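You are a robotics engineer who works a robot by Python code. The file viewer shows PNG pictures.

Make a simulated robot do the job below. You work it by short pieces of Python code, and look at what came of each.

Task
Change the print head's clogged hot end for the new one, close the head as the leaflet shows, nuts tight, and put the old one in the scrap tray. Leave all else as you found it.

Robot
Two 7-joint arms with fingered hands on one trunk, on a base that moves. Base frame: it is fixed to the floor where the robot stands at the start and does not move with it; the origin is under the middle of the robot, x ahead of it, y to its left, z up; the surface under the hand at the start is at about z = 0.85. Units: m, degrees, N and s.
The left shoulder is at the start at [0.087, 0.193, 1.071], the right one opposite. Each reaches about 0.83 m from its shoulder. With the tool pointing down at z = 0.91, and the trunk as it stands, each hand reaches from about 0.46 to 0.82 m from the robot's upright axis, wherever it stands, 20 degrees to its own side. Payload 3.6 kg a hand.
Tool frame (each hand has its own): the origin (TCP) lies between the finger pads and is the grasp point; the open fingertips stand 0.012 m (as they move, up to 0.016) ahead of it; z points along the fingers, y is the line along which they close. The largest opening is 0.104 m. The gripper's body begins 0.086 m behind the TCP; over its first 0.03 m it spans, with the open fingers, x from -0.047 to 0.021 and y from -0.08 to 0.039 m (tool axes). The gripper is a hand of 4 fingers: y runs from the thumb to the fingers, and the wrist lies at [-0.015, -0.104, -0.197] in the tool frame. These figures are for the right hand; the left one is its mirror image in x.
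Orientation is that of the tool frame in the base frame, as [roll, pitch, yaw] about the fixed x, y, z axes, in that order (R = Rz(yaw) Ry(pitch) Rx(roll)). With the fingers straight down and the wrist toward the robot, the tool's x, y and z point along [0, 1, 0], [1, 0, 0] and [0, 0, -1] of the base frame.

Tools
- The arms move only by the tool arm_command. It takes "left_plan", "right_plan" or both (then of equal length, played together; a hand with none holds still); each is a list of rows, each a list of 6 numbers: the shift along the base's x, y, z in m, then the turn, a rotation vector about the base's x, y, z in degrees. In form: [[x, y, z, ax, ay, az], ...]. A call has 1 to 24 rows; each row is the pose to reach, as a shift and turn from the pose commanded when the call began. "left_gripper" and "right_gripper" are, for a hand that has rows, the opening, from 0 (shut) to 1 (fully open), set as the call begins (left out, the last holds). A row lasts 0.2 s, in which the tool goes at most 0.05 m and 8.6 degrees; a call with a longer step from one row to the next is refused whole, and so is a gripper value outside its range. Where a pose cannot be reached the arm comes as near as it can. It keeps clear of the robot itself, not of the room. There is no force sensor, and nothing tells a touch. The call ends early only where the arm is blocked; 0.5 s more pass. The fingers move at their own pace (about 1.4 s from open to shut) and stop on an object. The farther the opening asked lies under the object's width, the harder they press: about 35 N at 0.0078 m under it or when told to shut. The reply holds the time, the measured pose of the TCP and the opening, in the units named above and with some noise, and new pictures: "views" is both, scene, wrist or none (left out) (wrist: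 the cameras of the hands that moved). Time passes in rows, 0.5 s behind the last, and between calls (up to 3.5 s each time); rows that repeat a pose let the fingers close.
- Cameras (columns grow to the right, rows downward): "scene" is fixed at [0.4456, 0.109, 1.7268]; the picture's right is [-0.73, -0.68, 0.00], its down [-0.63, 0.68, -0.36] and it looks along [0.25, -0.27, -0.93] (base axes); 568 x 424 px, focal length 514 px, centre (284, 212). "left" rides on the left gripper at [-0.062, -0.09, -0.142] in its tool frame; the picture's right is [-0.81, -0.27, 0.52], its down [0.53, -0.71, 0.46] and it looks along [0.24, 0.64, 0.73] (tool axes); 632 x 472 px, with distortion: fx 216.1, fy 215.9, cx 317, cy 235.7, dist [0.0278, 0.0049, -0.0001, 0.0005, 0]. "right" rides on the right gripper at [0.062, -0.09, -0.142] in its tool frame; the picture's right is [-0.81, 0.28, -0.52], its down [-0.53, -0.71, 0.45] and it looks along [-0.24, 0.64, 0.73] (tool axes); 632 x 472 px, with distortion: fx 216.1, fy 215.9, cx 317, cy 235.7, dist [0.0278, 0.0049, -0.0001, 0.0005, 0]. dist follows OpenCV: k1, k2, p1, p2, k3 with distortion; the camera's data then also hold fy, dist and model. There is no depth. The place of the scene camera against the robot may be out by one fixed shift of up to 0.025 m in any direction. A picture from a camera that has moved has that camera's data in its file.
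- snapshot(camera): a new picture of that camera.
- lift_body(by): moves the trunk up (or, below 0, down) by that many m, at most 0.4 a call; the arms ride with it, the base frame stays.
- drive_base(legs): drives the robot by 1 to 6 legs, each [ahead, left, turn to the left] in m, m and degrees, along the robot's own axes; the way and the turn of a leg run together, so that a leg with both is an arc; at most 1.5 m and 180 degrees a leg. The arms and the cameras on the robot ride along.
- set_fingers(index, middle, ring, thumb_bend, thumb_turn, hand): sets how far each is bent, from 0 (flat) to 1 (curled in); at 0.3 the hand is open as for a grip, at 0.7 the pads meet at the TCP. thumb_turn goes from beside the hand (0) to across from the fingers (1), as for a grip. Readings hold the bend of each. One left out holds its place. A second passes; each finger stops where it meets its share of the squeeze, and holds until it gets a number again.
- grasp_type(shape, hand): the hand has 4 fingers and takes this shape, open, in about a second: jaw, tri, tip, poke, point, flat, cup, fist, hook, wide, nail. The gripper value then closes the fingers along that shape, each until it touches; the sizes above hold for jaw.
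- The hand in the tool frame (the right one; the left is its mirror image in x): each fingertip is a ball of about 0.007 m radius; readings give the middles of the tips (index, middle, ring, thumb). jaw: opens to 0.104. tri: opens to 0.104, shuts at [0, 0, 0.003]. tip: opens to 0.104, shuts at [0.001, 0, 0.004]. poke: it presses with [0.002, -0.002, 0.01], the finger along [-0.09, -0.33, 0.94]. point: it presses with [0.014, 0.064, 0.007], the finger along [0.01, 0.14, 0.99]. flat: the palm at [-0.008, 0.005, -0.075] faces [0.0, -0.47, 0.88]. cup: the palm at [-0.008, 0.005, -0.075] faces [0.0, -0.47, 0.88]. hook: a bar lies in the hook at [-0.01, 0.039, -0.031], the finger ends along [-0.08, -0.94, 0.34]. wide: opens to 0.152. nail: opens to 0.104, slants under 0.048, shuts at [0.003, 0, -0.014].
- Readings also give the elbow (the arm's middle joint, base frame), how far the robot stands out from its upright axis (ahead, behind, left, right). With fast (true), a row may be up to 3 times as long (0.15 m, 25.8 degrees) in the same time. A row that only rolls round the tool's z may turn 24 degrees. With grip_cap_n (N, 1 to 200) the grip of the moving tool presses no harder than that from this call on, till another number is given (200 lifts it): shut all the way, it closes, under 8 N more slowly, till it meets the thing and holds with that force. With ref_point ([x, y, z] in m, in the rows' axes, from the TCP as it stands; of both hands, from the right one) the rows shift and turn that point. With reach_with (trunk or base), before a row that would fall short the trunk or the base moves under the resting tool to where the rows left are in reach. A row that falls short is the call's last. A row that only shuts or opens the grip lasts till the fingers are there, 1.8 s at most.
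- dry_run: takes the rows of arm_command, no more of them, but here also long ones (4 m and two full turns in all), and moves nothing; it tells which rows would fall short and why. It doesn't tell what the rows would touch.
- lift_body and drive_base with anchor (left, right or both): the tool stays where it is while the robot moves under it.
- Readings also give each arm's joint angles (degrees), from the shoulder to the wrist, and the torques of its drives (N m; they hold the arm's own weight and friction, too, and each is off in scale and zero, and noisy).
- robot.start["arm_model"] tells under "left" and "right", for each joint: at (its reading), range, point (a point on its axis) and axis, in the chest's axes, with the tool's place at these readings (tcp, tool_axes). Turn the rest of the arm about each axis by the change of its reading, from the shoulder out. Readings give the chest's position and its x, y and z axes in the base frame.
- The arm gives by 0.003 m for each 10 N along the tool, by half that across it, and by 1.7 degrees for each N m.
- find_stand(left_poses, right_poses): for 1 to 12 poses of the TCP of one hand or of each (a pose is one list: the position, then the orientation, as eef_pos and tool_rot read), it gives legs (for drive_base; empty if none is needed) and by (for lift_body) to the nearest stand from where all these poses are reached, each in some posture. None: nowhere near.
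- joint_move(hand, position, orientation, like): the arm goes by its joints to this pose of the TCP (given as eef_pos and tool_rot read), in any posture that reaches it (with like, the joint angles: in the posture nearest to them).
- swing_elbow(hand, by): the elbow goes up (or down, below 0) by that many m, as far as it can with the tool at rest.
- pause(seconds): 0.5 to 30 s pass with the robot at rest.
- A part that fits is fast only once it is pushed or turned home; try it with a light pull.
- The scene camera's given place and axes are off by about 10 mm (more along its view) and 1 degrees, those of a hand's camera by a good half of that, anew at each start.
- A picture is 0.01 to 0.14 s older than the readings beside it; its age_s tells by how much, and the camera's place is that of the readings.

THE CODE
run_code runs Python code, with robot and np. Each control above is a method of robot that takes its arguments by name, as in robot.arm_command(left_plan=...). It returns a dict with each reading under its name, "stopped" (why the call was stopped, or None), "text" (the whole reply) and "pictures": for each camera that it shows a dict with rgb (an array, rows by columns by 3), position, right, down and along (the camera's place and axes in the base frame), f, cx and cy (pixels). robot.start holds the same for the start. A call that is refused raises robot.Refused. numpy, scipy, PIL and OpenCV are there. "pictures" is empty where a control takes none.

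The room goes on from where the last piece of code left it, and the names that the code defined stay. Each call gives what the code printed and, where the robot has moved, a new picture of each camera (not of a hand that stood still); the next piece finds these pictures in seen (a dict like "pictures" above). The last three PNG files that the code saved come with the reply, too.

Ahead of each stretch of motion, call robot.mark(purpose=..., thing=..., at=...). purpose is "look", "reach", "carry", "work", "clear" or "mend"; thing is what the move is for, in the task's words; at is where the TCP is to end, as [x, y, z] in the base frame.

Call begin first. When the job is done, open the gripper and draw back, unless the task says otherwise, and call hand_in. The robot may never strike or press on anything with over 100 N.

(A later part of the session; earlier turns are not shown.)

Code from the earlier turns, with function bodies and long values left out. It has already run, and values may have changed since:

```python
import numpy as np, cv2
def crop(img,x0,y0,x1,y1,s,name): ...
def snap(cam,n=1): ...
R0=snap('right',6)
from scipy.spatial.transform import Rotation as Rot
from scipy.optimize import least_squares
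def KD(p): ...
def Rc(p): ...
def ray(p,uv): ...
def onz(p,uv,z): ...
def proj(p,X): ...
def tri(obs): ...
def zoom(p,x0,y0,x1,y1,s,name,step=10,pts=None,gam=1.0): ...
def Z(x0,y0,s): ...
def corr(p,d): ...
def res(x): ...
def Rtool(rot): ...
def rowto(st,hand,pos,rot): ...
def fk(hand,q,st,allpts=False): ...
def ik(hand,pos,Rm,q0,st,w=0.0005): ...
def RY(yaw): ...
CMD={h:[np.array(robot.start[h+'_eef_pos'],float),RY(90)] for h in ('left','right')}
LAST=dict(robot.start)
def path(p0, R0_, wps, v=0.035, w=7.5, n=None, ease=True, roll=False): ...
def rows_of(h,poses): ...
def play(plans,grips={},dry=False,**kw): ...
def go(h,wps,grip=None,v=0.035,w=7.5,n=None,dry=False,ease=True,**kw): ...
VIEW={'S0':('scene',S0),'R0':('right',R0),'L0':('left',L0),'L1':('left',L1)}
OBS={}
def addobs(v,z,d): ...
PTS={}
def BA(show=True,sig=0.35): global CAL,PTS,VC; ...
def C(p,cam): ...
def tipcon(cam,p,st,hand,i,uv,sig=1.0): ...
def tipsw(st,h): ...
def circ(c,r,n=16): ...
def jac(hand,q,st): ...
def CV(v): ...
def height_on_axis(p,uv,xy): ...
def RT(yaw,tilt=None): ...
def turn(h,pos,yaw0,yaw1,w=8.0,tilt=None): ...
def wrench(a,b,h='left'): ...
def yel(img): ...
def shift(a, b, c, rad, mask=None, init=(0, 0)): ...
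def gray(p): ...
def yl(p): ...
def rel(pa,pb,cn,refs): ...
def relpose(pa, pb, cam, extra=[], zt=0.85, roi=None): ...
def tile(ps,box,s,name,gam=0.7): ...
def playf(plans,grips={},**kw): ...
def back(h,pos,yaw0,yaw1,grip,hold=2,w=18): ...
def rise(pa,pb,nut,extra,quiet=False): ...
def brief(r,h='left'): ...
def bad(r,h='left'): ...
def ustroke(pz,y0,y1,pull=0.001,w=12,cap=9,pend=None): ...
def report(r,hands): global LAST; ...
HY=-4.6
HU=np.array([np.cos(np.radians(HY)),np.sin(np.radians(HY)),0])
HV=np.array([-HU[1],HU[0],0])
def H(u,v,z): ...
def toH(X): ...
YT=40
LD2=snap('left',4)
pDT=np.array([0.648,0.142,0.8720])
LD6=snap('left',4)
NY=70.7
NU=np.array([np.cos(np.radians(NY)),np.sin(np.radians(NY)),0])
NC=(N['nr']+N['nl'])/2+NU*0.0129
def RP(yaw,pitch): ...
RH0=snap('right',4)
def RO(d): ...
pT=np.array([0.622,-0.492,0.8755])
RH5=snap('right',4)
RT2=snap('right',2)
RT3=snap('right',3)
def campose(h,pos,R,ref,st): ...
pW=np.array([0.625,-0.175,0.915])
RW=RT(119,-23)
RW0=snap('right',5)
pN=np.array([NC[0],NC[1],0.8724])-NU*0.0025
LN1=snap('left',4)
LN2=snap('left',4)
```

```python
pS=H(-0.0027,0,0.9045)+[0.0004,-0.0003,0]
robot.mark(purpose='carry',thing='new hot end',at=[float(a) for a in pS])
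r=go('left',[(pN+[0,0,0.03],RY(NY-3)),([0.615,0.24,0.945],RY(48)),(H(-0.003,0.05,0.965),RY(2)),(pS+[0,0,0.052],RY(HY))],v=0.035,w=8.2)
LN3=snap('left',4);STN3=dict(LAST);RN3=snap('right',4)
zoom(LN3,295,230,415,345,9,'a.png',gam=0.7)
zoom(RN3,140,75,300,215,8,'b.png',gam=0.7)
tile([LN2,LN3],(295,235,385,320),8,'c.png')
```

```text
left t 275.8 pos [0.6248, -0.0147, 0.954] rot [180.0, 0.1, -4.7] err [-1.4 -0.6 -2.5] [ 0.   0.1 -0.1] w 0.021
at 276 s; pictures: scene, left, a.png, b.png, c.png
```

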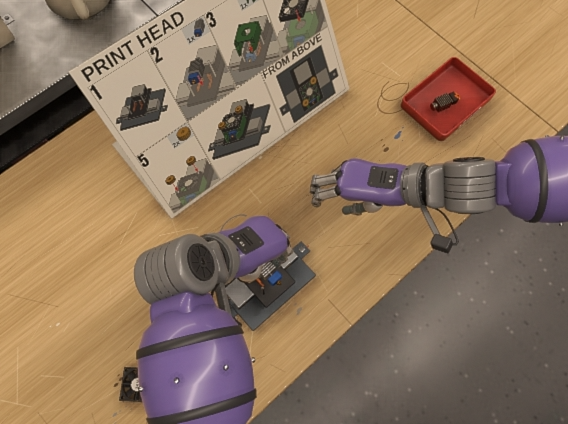

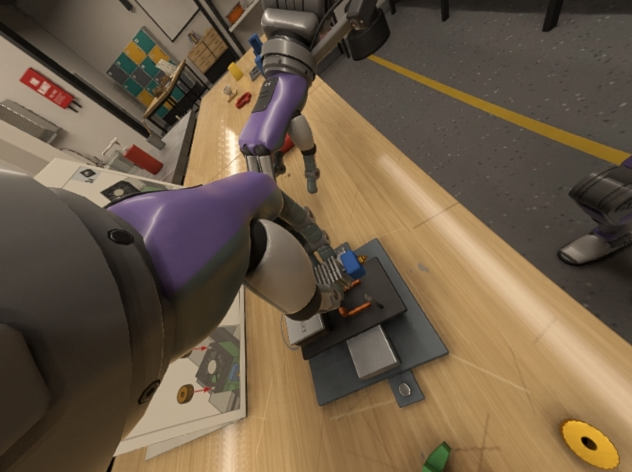

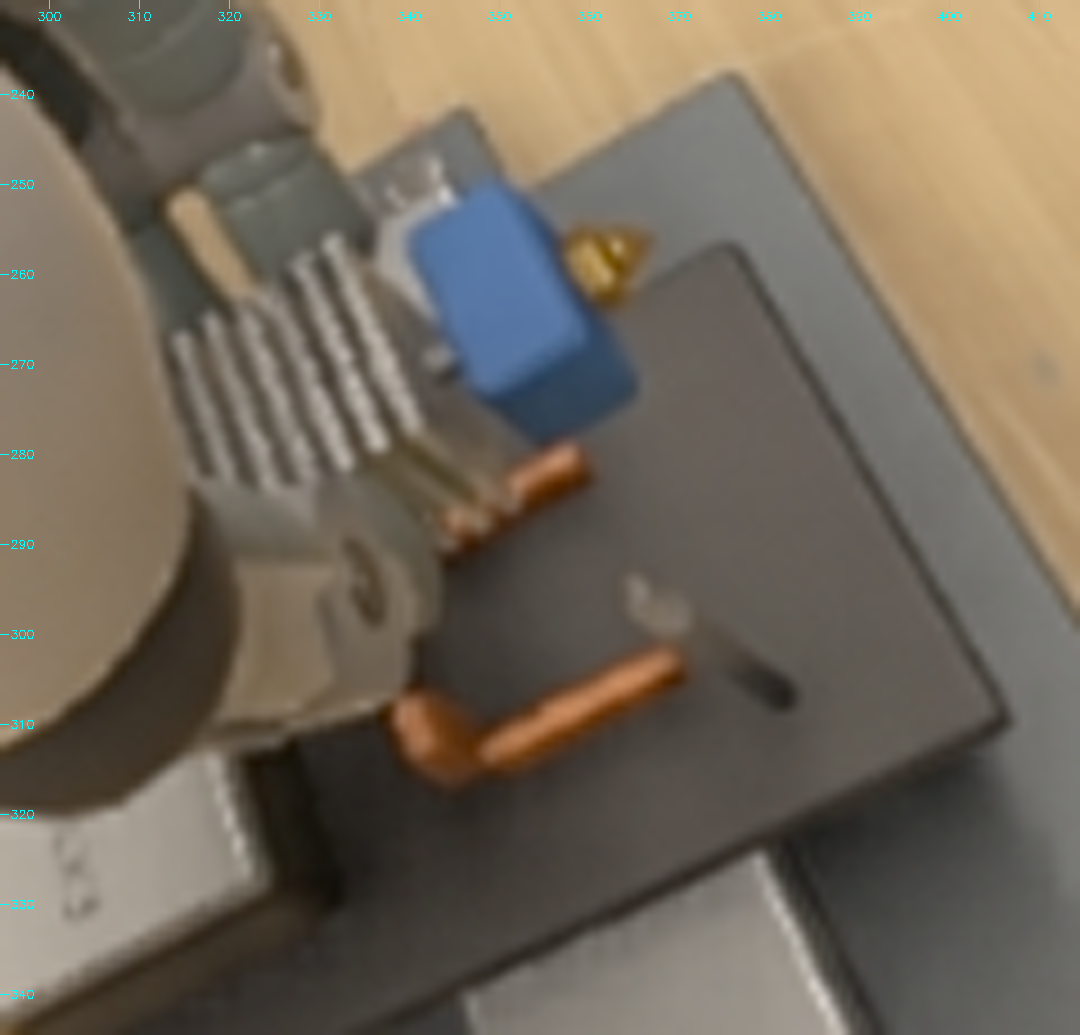

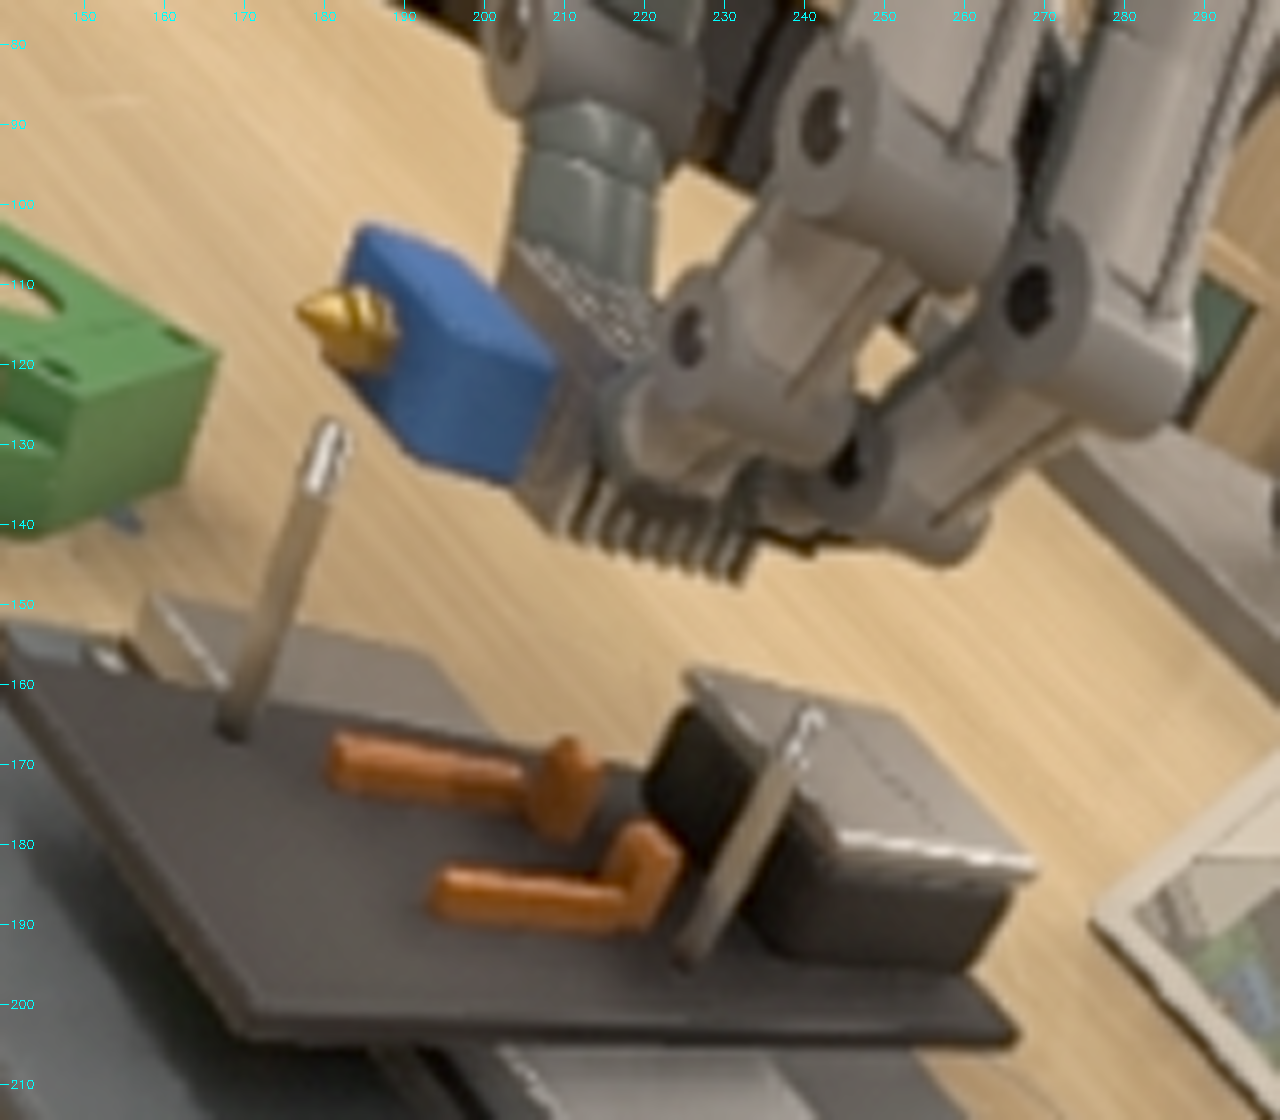

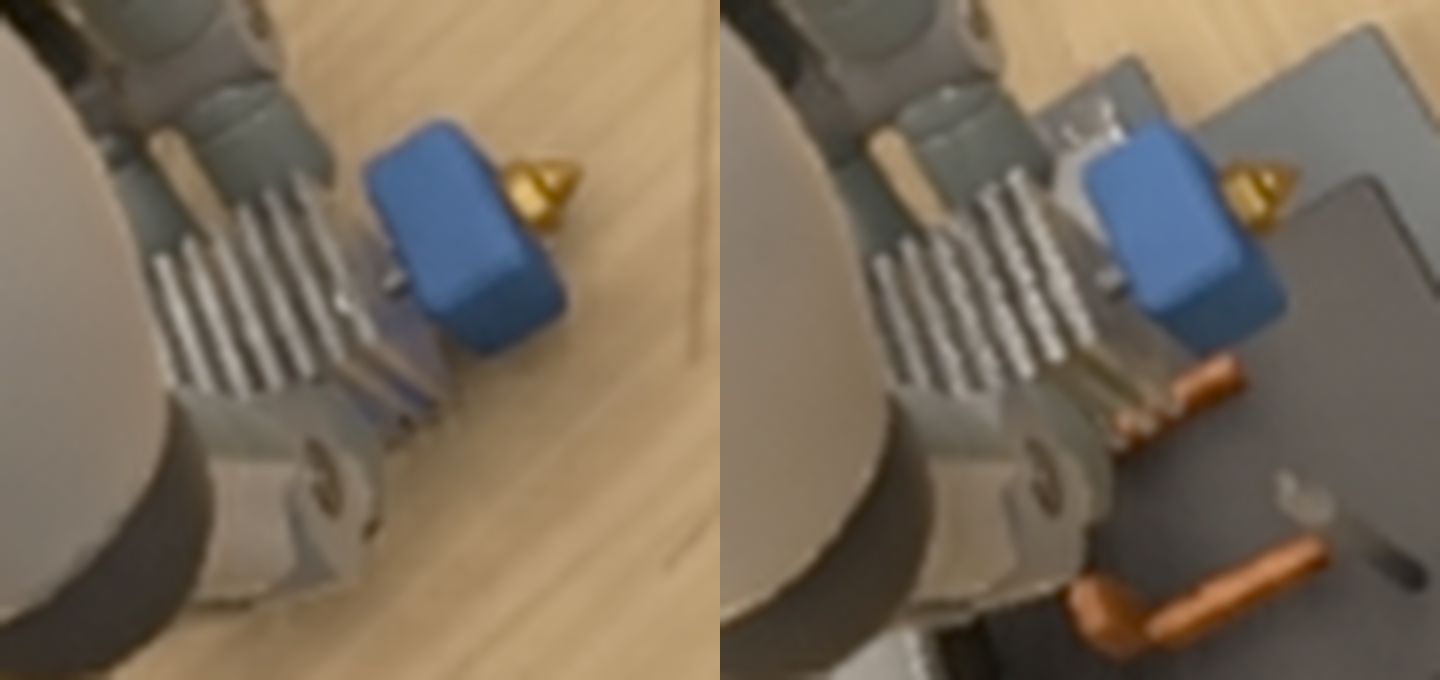

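```python
VIEW['RH0']=('right',RH0);VIEW['RH5']=('right',RH5);VIEW['RN3']=('right',RN3);VIEW['LN3']=('left',LN3)
addobs('RH0',Z(110,239,8),dict(ext_fl=(336,34),ext_nl=(376,316),ext_nr=(746,240),car_nl=(340,1020),car_nr=(927,788),plate_fr=(940,45),plate_nr=(1161,790),blkR_fr=(1020,295),blkR_nr=(1092,514),screwR=(1146,472),stA=(449,723),stB=(784,283),sbA=(443,805),sbB=(745,403),hs_nl=(528,676),hs_nr=(732,608),hs_fl=(505,472),hs_fr=(697,419),car_fl=(233,116),car_fr=(744,52),railL=(503,702),railR=(746,622),railLf=(473,518),grey2=(768,1070)))
addobs('RH5',Z(148,251,8),dict(ext_nl=(272,308),ext_nr=(636,166),car_nl=(404,1037),car_nr=(933,695),car_fl=(66,114),blkR_fr=(912,173),blkR_nr=(1033,388),screwR=(1068,330),stA=(458,738),stB=(696,212),sbA=(450,800),sbB=(663,332),postL=(437,438),postR=(602,368),railL=(490,685),railR=(714,567),railLf=(420,503),grey2=(824,990)))
addobs('RN3',Z(140,75,8),dict(stA=(334,424),stB=(816,712),sbA=(232,732),sbB=(688,960),railL=(342,738),railLf=(522,772),railR=(450,876),postL=(570,742),postR=(652,828),ext_nl=(688,668),ext_nr=(835,838),ext_fr=(1036,866),ext_fl=(895,710),car_nr=(250,1008),car_fr=(1018,1030),blkL_nl=(152,592),n_tip=(298,314),n_nl=(522,245)))
addobs('LN3',Z(295,230,9),dict(plate_nr=(735,70),car_nr=(733,242),car_nl=(1008,712),stA=(647,598),sbA=(782,695),railL=(672,655),railR=(572,452),railLf=(485,745),postL=(415,720),ext_nl=(268,886),grey2=(1045,370),n_tip=(652,237),n_nl=(413,430)))
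for k in (('LO1','stA'),('S0','postL'),('S0','postR'),('S0','hs_nl'),('S0','hs_nr'),('S0','hs_fl'),('S0','hs_fr'),('RO1','hs_fl'),('RO1','hs_fr')): OBS.pop(k)
BA(show=['nutA','nutB'])
HC=(PTS['nutA']+PTS['nutB'])/2*[1,1,0];print(HC)
for k in PTS:
    if k[:2] in('hs','st','sb','ra','po','n_','nu','ca'): print(k,toH(PTS[k]))
def fitpose(model,obs,X0,R0_,prior=None):
    def f(x):
        R=Rot.from_rotvec(x[3:])*R0_;r=[(proj(p,X0+x[:3]+R.apply(np.array(model[k])/1000))[0]-uv)/0.35 for p,k,uv in obs]
        if prior is not None: r.append(x/prior)
        return np.concatenate(r)
    s=least_squares(f,np.zeros(6),x_scale=1e-3);R=Rot.from_rotvec(s.x[3:])*R0_
    sd=np.sqrt(np.diag(np.linalg.inv(s.jac.T@s.jac)))
    print('pose in head',toH(X0+s.x[:3]),'rot',np.round((RH.inv()*R).as_rotvec(degrees=True),1),'sd',np.round(sd*[1000,1000,1000,57,57,57],1),'res',np.round(s.fun[:2*len(obs)]*0.35,1).tolist())
    return X0+s.x[:3],R
RH=Rot.from_euler('z',HY,degrees=True)
HE=dict(nr=(-12.4,-10.7,10.7),nl=(-12.4,10.7,10.7),tip=(-36.7,0,0),nlb=(-12.4,10.7,-10.7),nrb=(-12.4,-10.7,-10.7),frb=(12.4,-10.7,-10.7),fr=(12.4,-10.7,10.7),fl=(12.4,10.7,10.7))
zl=Z(295,230,9);zr=Z(140,75,8);cl,cr=CV('LN3'),CV('RN3')
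XN,RN=fitpose(HE,[(cl,'nr',zl(335,238)),(cl,'nl',zl(413,430)),(cl,'tip',zl(652,237)),(cl,'nlb',zl(515,500)),(cr,'tip',zr(298,314)),(cr,'nl',zr(522,245)),(cr,'nrb',zr(556,535)),(cr,'frb',zr(738,583))],H(0,0,0.945),RH)
print('old');XO,RO_=fitpose(HE,[(CV(v),k[3:],uv) for (v,k),uv in OBS.items() if k.startswith('hs_')],H(0,0,0.895),RH)
```

```text
[[-16.98  -1.35  31.03  -0.29  -0.16  -0.55]
 [  0.47   1.72  -5.36  -0.17  -0.12   0.42]
 [ -7.84   1.68  -1.14   0.08  -0.22   0.28]] cost 168.0 n 641
sd [[3.15, 3.26, 2.11, 0.23, 0.22, 0.15], [0.65, 0.74, 0.69, 0.11, 0.1, 0.09], [0.51, 0.5, 0.63, 0.08, 0.08, 0.08]]
S0 rms 0.21 [-0.01 -0.    0.01 -0.   -0.   -0.  ] []
R0 rms 0.23 [-0.05 -0.14 -0.28  0.03 -0.05  0.03] []
L0 rms 0.24 [ 0.02 -0.07  0.09  0.01 -0.02  0.  ] []
L1 rms 0.24 [ 0.02  0.21 -0.2  -0.01  0.03 -0.01] []
L2 rms 0.36 [-0.12 -0.56  0.25  0.05 -0.06 -0.05] [('blkL_nl', [-0.1, -1.0]), ('fan_nr', [0.8, -0.7])]
L3 rms 0.26 [-0.18  0.24  0.11 -0.05 -0.03  0.02] []
L6 rms 0.26 [ 0.12  0.12  0.03 -0.01  0.01  0.04] []
L17 rms 0.23 [-0.46 -0.29 -0.16  0.05 -0.03 -0.01] []
RO1 rms 0.32 [ 0.17  0.23  0.11 -0.05  0.08 -0.03] [('stB', [0.5, 1.0])]
LO1 rms 0.44 [ 0.16  0.2   0.   -0.04  0.02  0.  ] [('blkR_nr', [-1.4, 0.1]), ('hs_nr', [-0.8, 0.8])]
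LD6 rms 0.33 [ 0.14  0.06 -0.17  0.02  0.04  0.01] [('hs_fl', [-1.0, 0.1])]
RH0 rms 0.24 [-0.2   0.05 -0.03 -0.01 -0.02  0.01] []
RH5 rms 0.24 [-0.01 -0.03  0.1   0.01  0.    0.01] []
RN3 rms 0.36 [ 0.09 -0.1   0.05  0.02 -0.01 -0.01] [('ext_nr', [1.0, 0.1]), ('postL', [1.2, -0.2])]
LN3 rms 0.26 [ 0.09  0.07  0.03 -0.03  0.02 -0.  ] []
nutA [0.6102 0.0074 0.9346] [0.3 0.3 0.8]
nutB [ 0.6466 -0.0357  0.9346] [0.3 0.3 0.7]
[ 0.62841906 -0.01413737  0.        ]
car_nl [-39.6  31.2 882.6]
car_nr [-39.5 -31.1 882.2]
nutA [-19.9  20.1 934.6]
nutB [ 19.9 -20.1 934.6]
hs_fl [ 10.3  10.  905.7]
hs_fr [ 12.4 -10.9 904.9]
hs_nl [-13.5  11.2 904.6]
hs_nr [-13.2 -10.3 905.7]
postL [ 15.2   9.4 898.2]
postR [ 15.1  -9.5 897.8]
railL [-12.4  13.1 890.1]
railLf [ 11.7  12.8 890.1]
sbA [-20.3  20.2 884.2]
stA [-20.5  20.  926.2]
stB [ 19.6 -20.2 926.2]
car_fl [ 79.5  31.  880.6]
car_fr [ 78.  -31.5 883.1]
n_nl [-14.7   9.9 956.1]
n_tip [-39.3  -1.2 944.4]
railR [-12.  -13.4 889.7]
sbB [ 19.8 -20.2 884.5]
pose in head [-2.400e+00 -5.000e-01  9.456e+02] rot [ 0.9 -1.3  0.8] sd [0.1 0.2 0.2 0.8 0.4 0.5] res [0.1, -0.0, 0.4, -0.4, -0.2, 0.1, -0.1, 0.4, 0.4, -0.4, -0.5, -0.3, -0.1, 0.3, 0.5, 0.5]
old
pose in head [-1.10e+00  2.00e-01  8.95e+02] rot [ 1.  -0.6  1. ] sd [0.2 0.2 0.2 1.  0.8 0.5] res [0.2, -0.0, -0.4, 0.9, -0.5, 0.6, -0.6, 0.6, 1.1, 0.1, -2.2, 0.8, 0.4, -0.9, 0.7, -0.3, 0.9, -0.3, 0.9, -0.1, -1.0, 0.3, -0.2, 0.6]
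at 276 s; pictures: none, as the robot has not moved
```

```python
RS=Rot.from_rotvec(HV*np.radians(0.8))*RY(HY-0.5)
p1=CMD['left'][0]+HU*0.0015+HV*0.0005+[0,0,-0.0345]
r=go('left',[(p1,RS)],v=0.012)
LN4=snap('left',4);STN4=dict(LAST);RN4=snap('right',4)
def refine(pa_cal,pa,pb,cam,pts,rad=6,prior=True):
    # calibrated pose of picture pb from patches round known static points, matched to picture pa (pose pa_cal)
    B_=C(pb,cam);ga,gb=gray(pa),gray(pb);Xs=np.array([PTS[k] if isinstance(k,str) else k for k in pts]);ua=proj(pa_cal,Xs);ub0=proj(B_,Xs);ub=[];keep=[]
    for i in range(len(Xs)):
        if not(8<ub0[i][0]<624 and 8<ub0[i][1]<464):continue
        s,q=shift(ga,gb,ua[i],rad,init=ub0[i]-ua[i])
        if q<0.4 and np.linalg.norm(s-(ub0[i]-ua[i]))<4: ub.append(ua[i]+s);keep.append(i)
    X=Xs[keep];ub=np.array(ub)
    s=least_squares(lambda d:np.r_[(proj(corr(B_,d),X)-ub).ravel()/0.2,d[:3]/0.0008,d[3:]/np.radians(0.15)],np.zeros(6),loss='soft_l1',x_scale=1e-3)
    print(cam,'n',len(keep),'of',len(Xs),'med px',np.round(np.median(abs(s.fun[:-6]))*0.2,2),np.round(s.x*[1000,1000,1000,57.3,57.3,57.3],2))
    return corr(B_,s.x)
KL=['plate_nr','plate_nl','plate_fl','car_nr','car_nl','car_fl','screwL','blkL_nl','grey1','grey2','redspot','sbA']
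KR=['car_nr','car_fr','car_nl','ext_fr','plate_nr','plate_nl','plate_fr','screwR','blkR_nr','blkR_fr','grey1','sbA','sbB','stA']
cl4=refine(CV('LN3'),LN3,LN4,'left',KL);cr4=refine(CV('RN3'),RN3,RN4,'right',KR)
def carry(X,R,ca,cb):
    M=Rc(cb).T@Rc(ca);return cb['position']+M@(X-ca['position']),Rot.from_matrix(M)*R
X4,R4_=carry(XN,RN,CV('LN3'),cl4);print(toH(X4),np.round((RH.inv()*R4_).as_rotvec(degrees=True),1))
mp=X4+R4_.apply(np.array(list(HE.values()))/1000)
zoom(RN4,160,120,270,210,11,'b.png',gam=0.7,pts=proj(cr4,mp))
zoom(LN4,295,230,395,325,10,'a.png',gam=0.7,pts=proj(cl4,mp))
```

```text
left t 276.9 pos [0.6268, -0.0132, 0.9202] rot [179.7, 1.0, -5.0] err [-1.   0.5 -1.8] [-0.3  0.2  0.1] w 0.021
left n 10 of 12 med px 0.08 [ 1.31  0.28 -1.21 -0.04  0.07  0.1 ]
right n 13 of 14 med px 0.05 [ 0.19 -0.44 -0.01 -0.04 -0.03 -0.03]
[-4.000e-01  2.000e-01  9.111e+02] [ 0.6 -0.4  0.2]
at 277 s; pictures: scene, left, b.png, a.png
```

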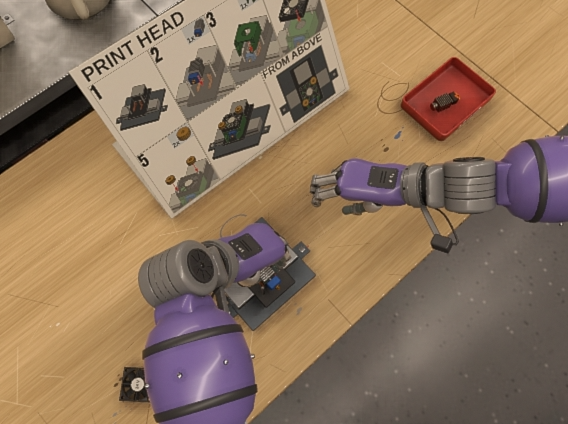

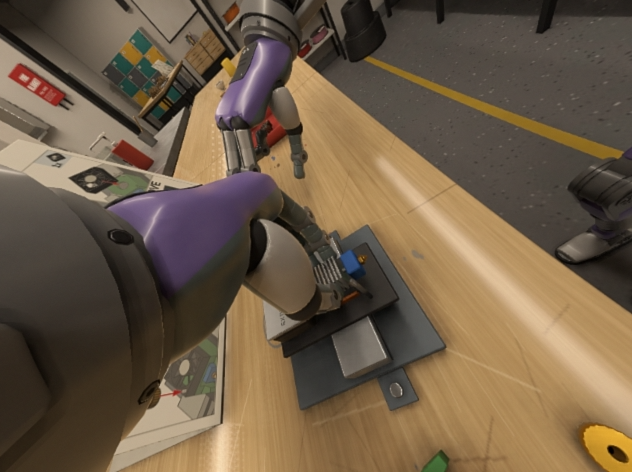

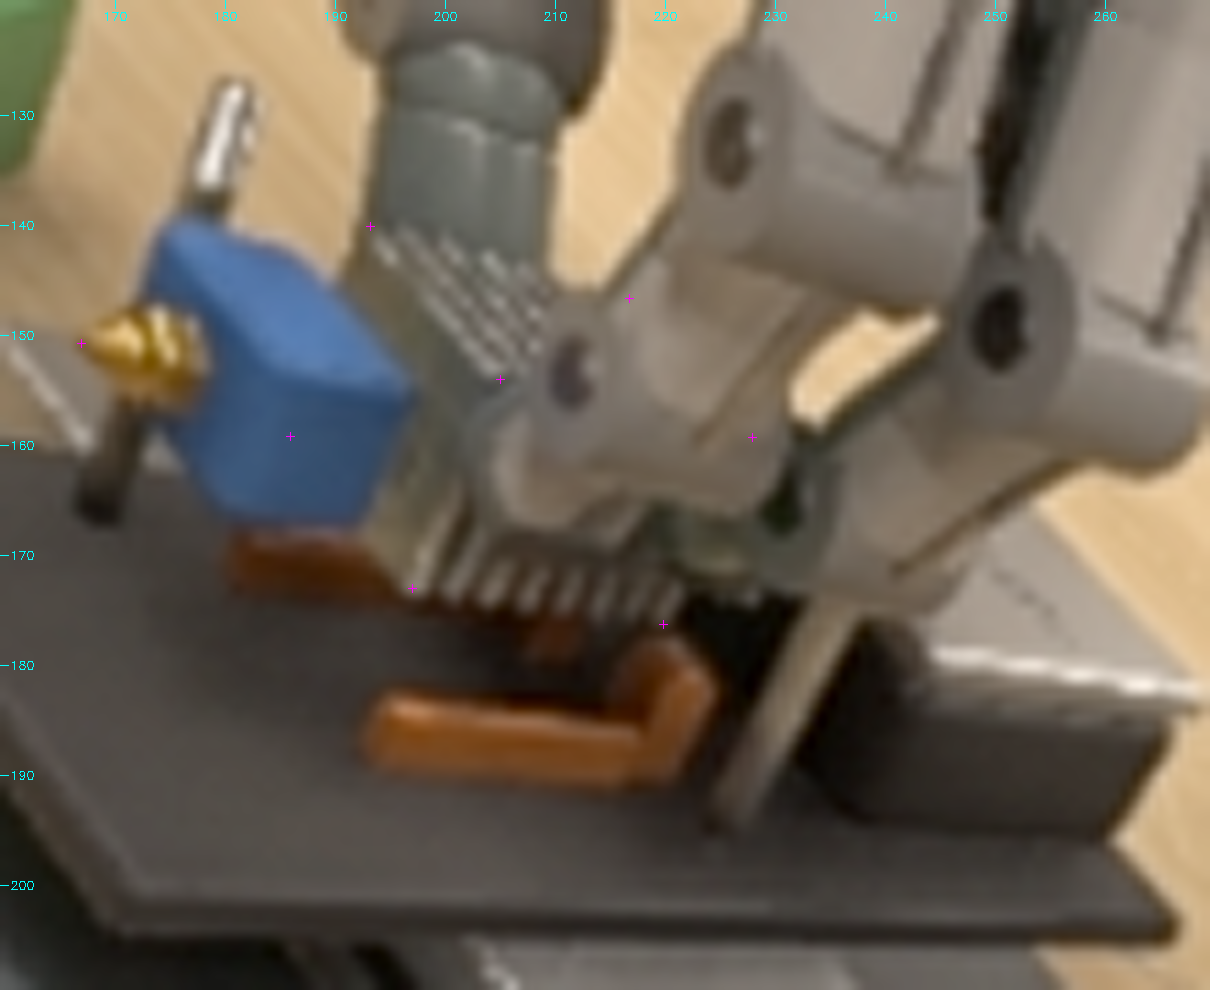

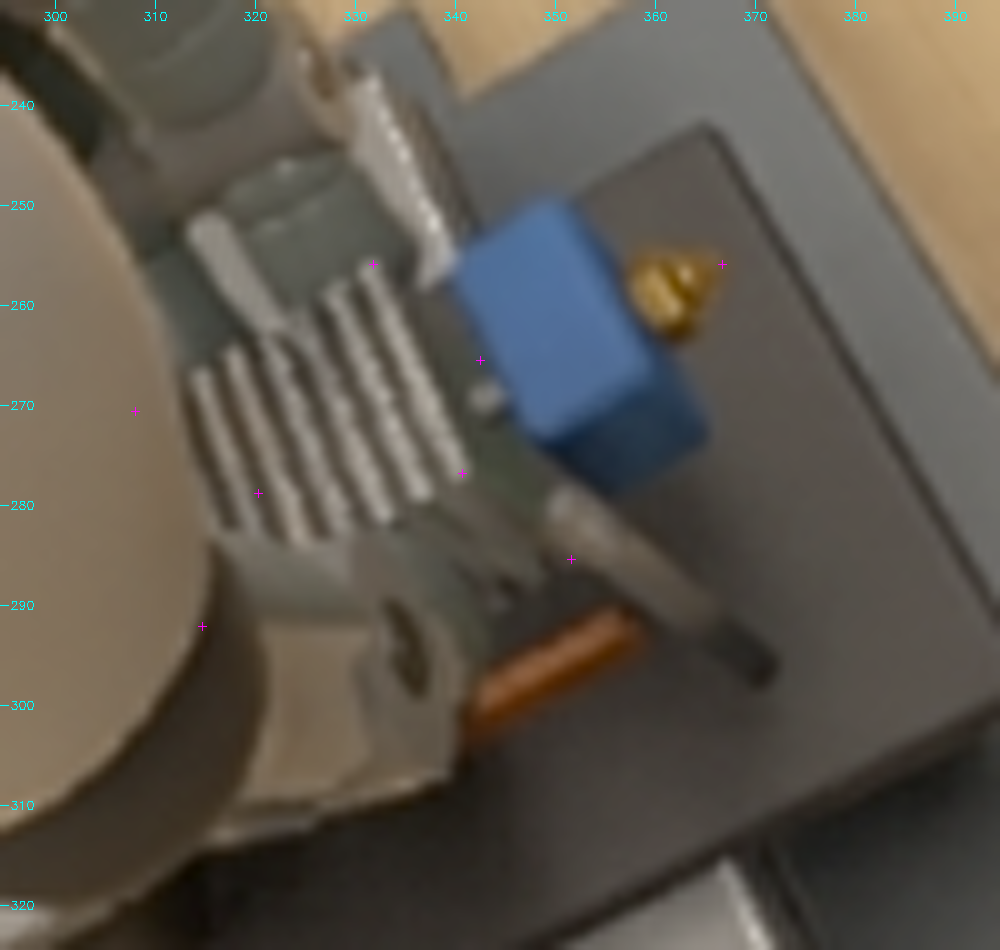

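```python
VERB=True
robot.mark(purpose='work',thing='new hot end',at=[float(a) for a in p1-[0,0,0.019]])
p2=p1-HU*0.0004
r=play({'left':[(p2-[0,0,z],RS) for z in (0.002,0.005,0.008,0.011,0.014,0.017,0.0195)]})
LN5=snap('left',4);STN5=dict(LAST);RN5=snap('right',4)
cl5=refine(CV('LN3'),LN3,LN5,'left',KL);cr5=refine(CV('RN3'),RN3,RN5,'right',KR)
X5,R5_=carry(XN,RN,CV('LN3'),cl5);print(toH(X5),np.round((RH.inv()*R5_).as_rotvec(degrees=True),1),wrench(STN5,STN4))
mp=X5+R5_.apply(np.array(list(HE.values()))/1000)
zoom(RN5,150,120,260,210,11,'b.png',gam=0.7,pts=proj(cr5,mp))
zoom(LN5,295,230,395,325,10,'a.png',gam=0.7,pts=proj(cl5,mp))
```

```text
left t 278.5 pos [0.6273, -0.0134, 0.9037] rot [179.7, 0.9, -4.9] err [-0.1  0.3  1.2] [-0.3  0.1  0.2] w 0.0214
   tips [[-9.2, 15.1, 2.6], [8.7, 17.7, 3.1], [24.8, -3.6, -64.3], [0.4, -17.0, 1.6]] tq [16.36, -0.65, 3.69, -2.07, 0.0, -0.1, 0.1] q [117.7, 8.8, -80.9, 40.2, 115.1, -77.1, -67.1]
left n 8 of 12 med px 0.08 [-0.38  0.06  0.35  0.07 -0.   -0.01]
right n 11 of 14 med px 0.03 [ 0.27 -0.34 -0.08 -0.03 -0.01 -0.02]
[-8.000e-01 -3.000e-01  8.942e+02] [ 0.6 -0.5  0.3] [-1.81  0.49 -3.6  -0.2  -0.18 -0.06]
at 278 s; pictures: scene, left, b.png, a.png
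```

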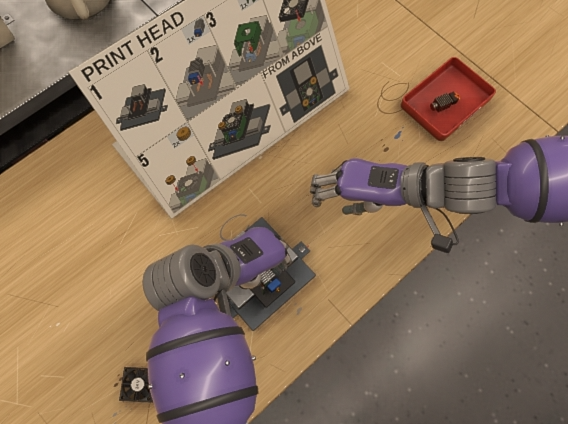

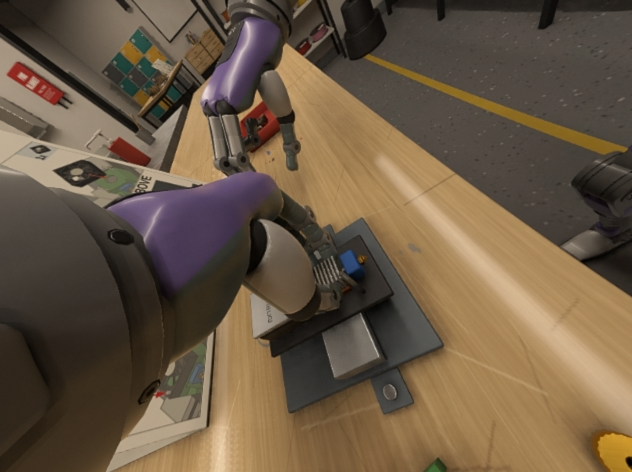

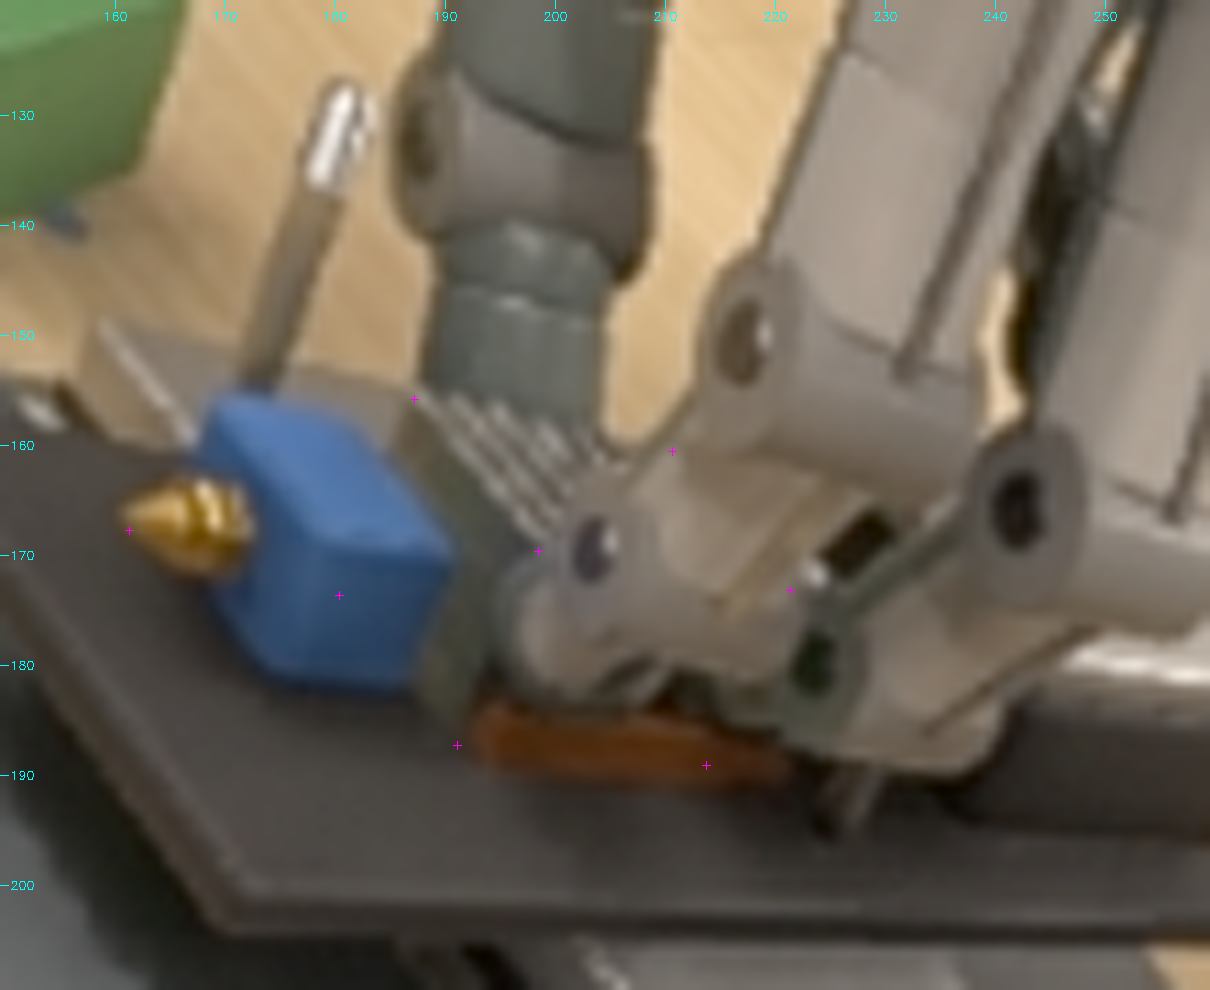

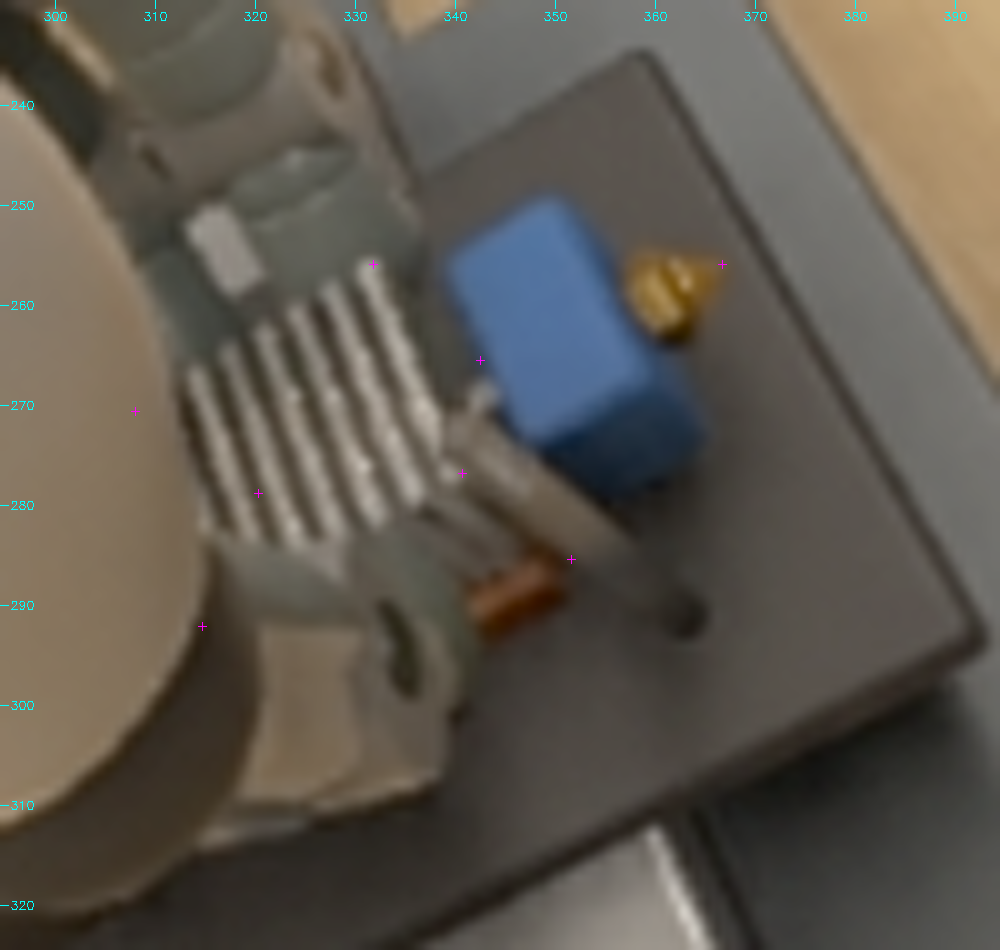

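```python
r=play({'left':[(p2-[0,0,z],RS) for z in (0.021,0.0225)]})
RN6=snap('right',4);STN6=dict(LAST);print(wrench(STN6,STN4))
print('block shift px',shift(gray(RN5),gray(RN6),(174,167),11)[0],'static',shift(gray(RN5),gray(RN6),(171,201),7)[0],shift(gray(RN5),gray(RN6),(180,131),6)[0])
robot.mark(purpose='clear',thing='new hot end',at=[float(a) for a in p2+[0,0,0.035]])
r=play({'left':[(p2-[0,0,0.018],RS)]*3+[(p2+[0,0,z],RS) for z in (-0.012,0.0,0.018,0.034)]},{'left':0.33})
LN7=snap('left',4);RN7=snap('right',4);STN7=dict(LAST)
cl7=refine(CV('LN3'),LN3,LN7,'left',KL);cr7=refine(CV('RN3'),RN3,RN7,'right',KR)
mp=XO+RH.apply(np.array(list(HE.values()))/1000)
zoom(RN7,150,120,260,210,11,'b.png',gam=0.7,pts=proj(cr7,mp))
zoom(LN7,305,240,405,335,10,'a.png',gam=0.7,pts=proj(cl7,mp))
```

```text
left t 279.1 pos [0.6261, -0.0145, 0.9016] rot [179.7, 0.6, -4.9] err [-1.3 -0.8  2.1] [-0.3 -0.2  0.2] w 0.0215
   tips [[-9.2, 15.1, 2.6], [9.4, 16.4, 2.7], [24.8, -3.6, -64.3], [-0.2, -15.8, 2.2]] tq [14.5, -1.0, 2.35, -2.26, -0.16, -0.1, 0.1] q [117.5, 8.8, -80.8, 40.2, 115.0, -76.9, -67.2]
[ 0.24 -0.77 -7.17  0.09  0.24 -0.23]
block shift px [0.48834275 0.26580296] static [0.43277108 0.21384409] [0.34429884 0.38241948]
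left t 281.0 pos [0.6272, -0.0132, 0.9544] rot [179.9, 0.9, -4.9] err [-0.2  0.5 -1.6] [-0.1  0.1  0.2] w 0.0359
   tips [[-7.5, 24.3, 4.3], [8.7, 24.1, 3.5], [26.0, -7.2, -55.6], [-0.2, -25.1, 2.5]] tq [18.87, -0.15, 4.18, -2.32, 0.58, 0.22, 0.15] q [123.9, 8.7, -82.3, 39.6, 118.7, -80.7, -64.8]
left n 11 of 12 med px 0.1 [-0.18 -0.5  -0.21 -0.02 -0.06  0.04]
right n 12 of 14 med px 0.06 [ 0.14 -0.18  0.06  0.   -0.02  0.  ]
at 281 s; pictures: scene, left, b.png, a.png
```

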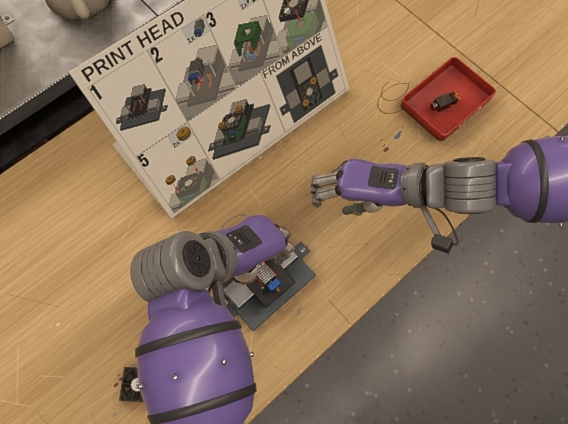

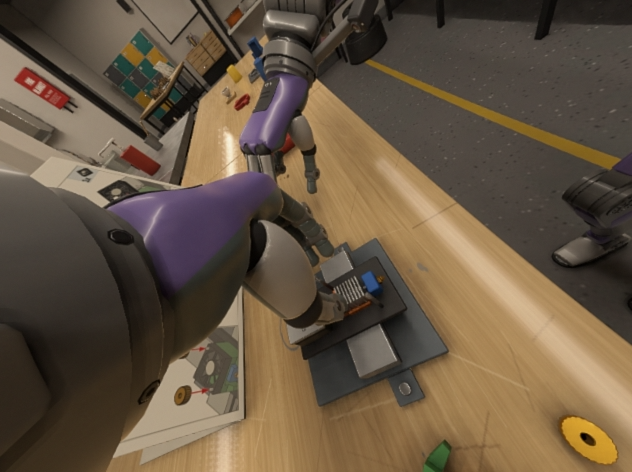

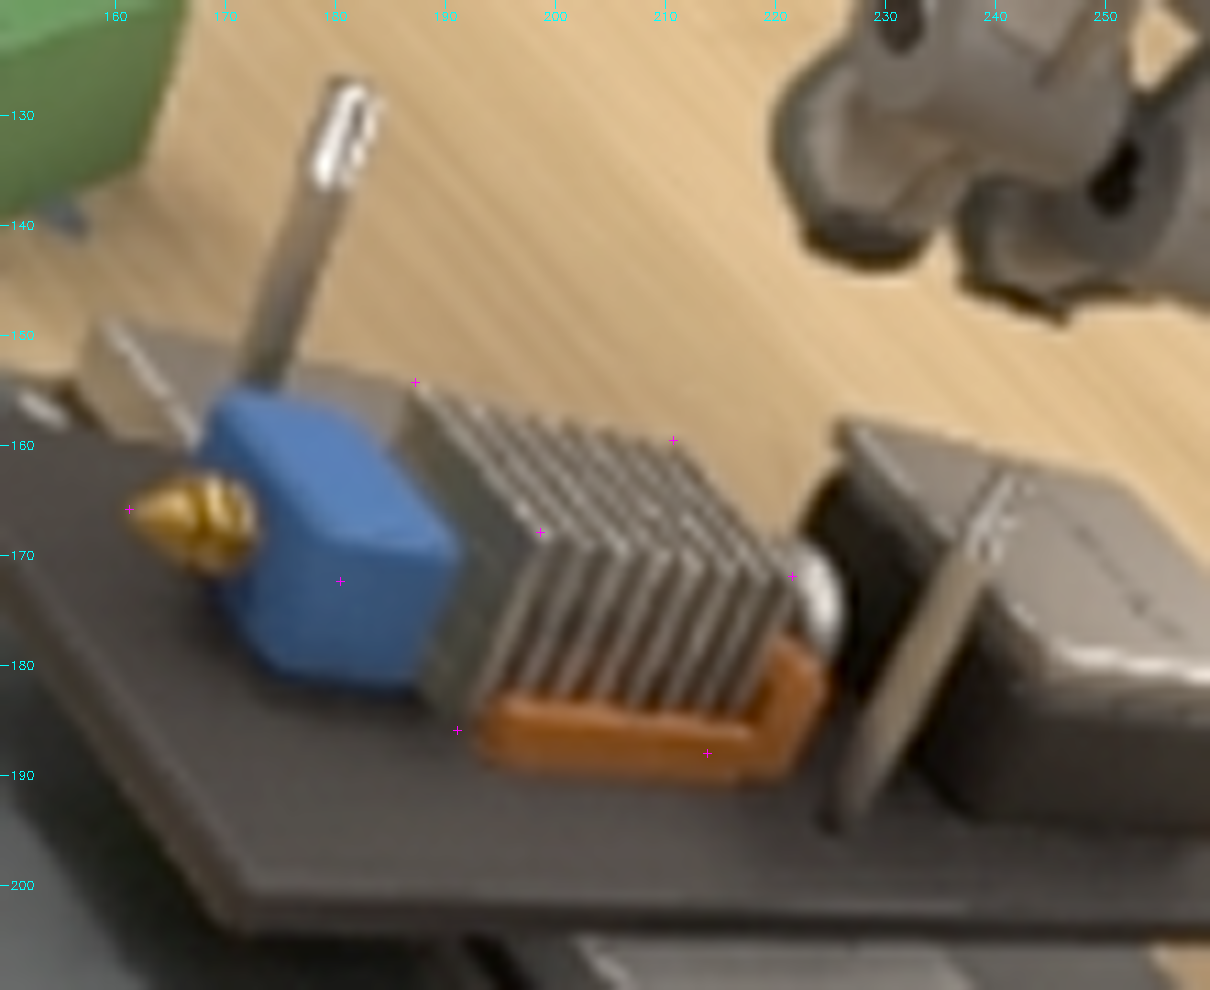

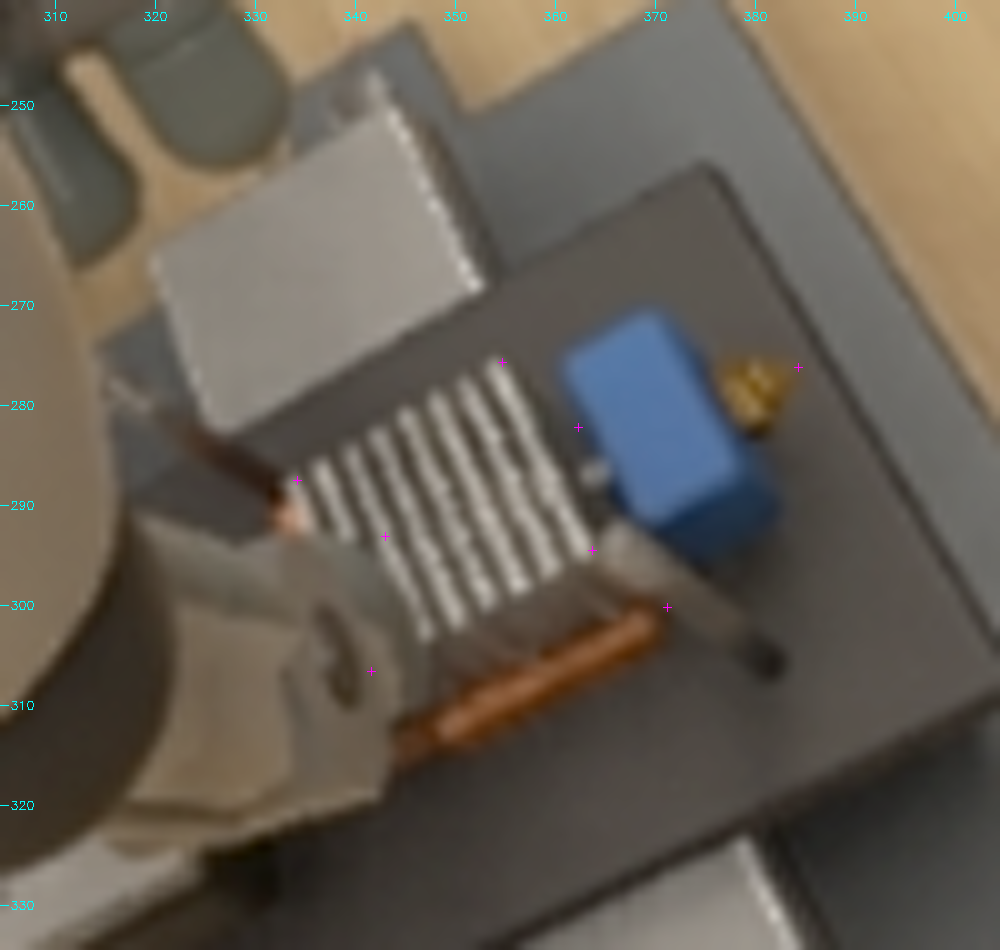

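```python
VERB=False
robot.mark(purpose='reach',thing='duct',at=[float(a) for a in pDT])
r=go('left',[([0.636,0.06,0.955],RY(15)),(pDT+[0,-0.004,0.05],RY(38)),(pDT+[0,0,0.028],RY(YT))],grip=0.63,v=0.03,w=8.2)
r=go('left',[(pDT,RY(YT))],v=0.012)
LD8=snap('left',4);STD8=dict(LAST)
DP=[((335,240),5),((353,281),6),((324,272),12),((362,238),6),((378,269),6)]
for c,rad in DP: print(c,np.round(shift(gray(LD6),gray(LD8),c,rad)[0],2),np.round(shift(gray(LD2),gray(LD8),c,rad)[0],2))
tile([LD6,LD8],(295,215,395,335),7,'a.png')
```

```text
left t 282.9 pos [0.6468, 0.1426, 0.8985] rot [179.9, 0.2, 40.0] err [-1.2  0.6 -1.5] [-0.2  0.1  0. ] w 0.0627
left t 284.0 pos [0.6483, 0.1427, 0.8694] rot [180.0, 0.2, 39.8] err [ 0.3  0.7 -2.6] [-0.1  0.2 -0.2] w 0.0627
(335, 240) [0.05 0.28] [0.41 0.73]
(353, 281) [-0.01  0.01] [0.95 0.17]
(324, 272) [-0.38  0.59] [1.43 3.11]
(362, 238) [-0.18  0.25] [-1.12  2.34]
(378, 269) [-0.21  0.06] [-0.98 -1.51]
at 284 s; pictures: scene, left, a.png
```

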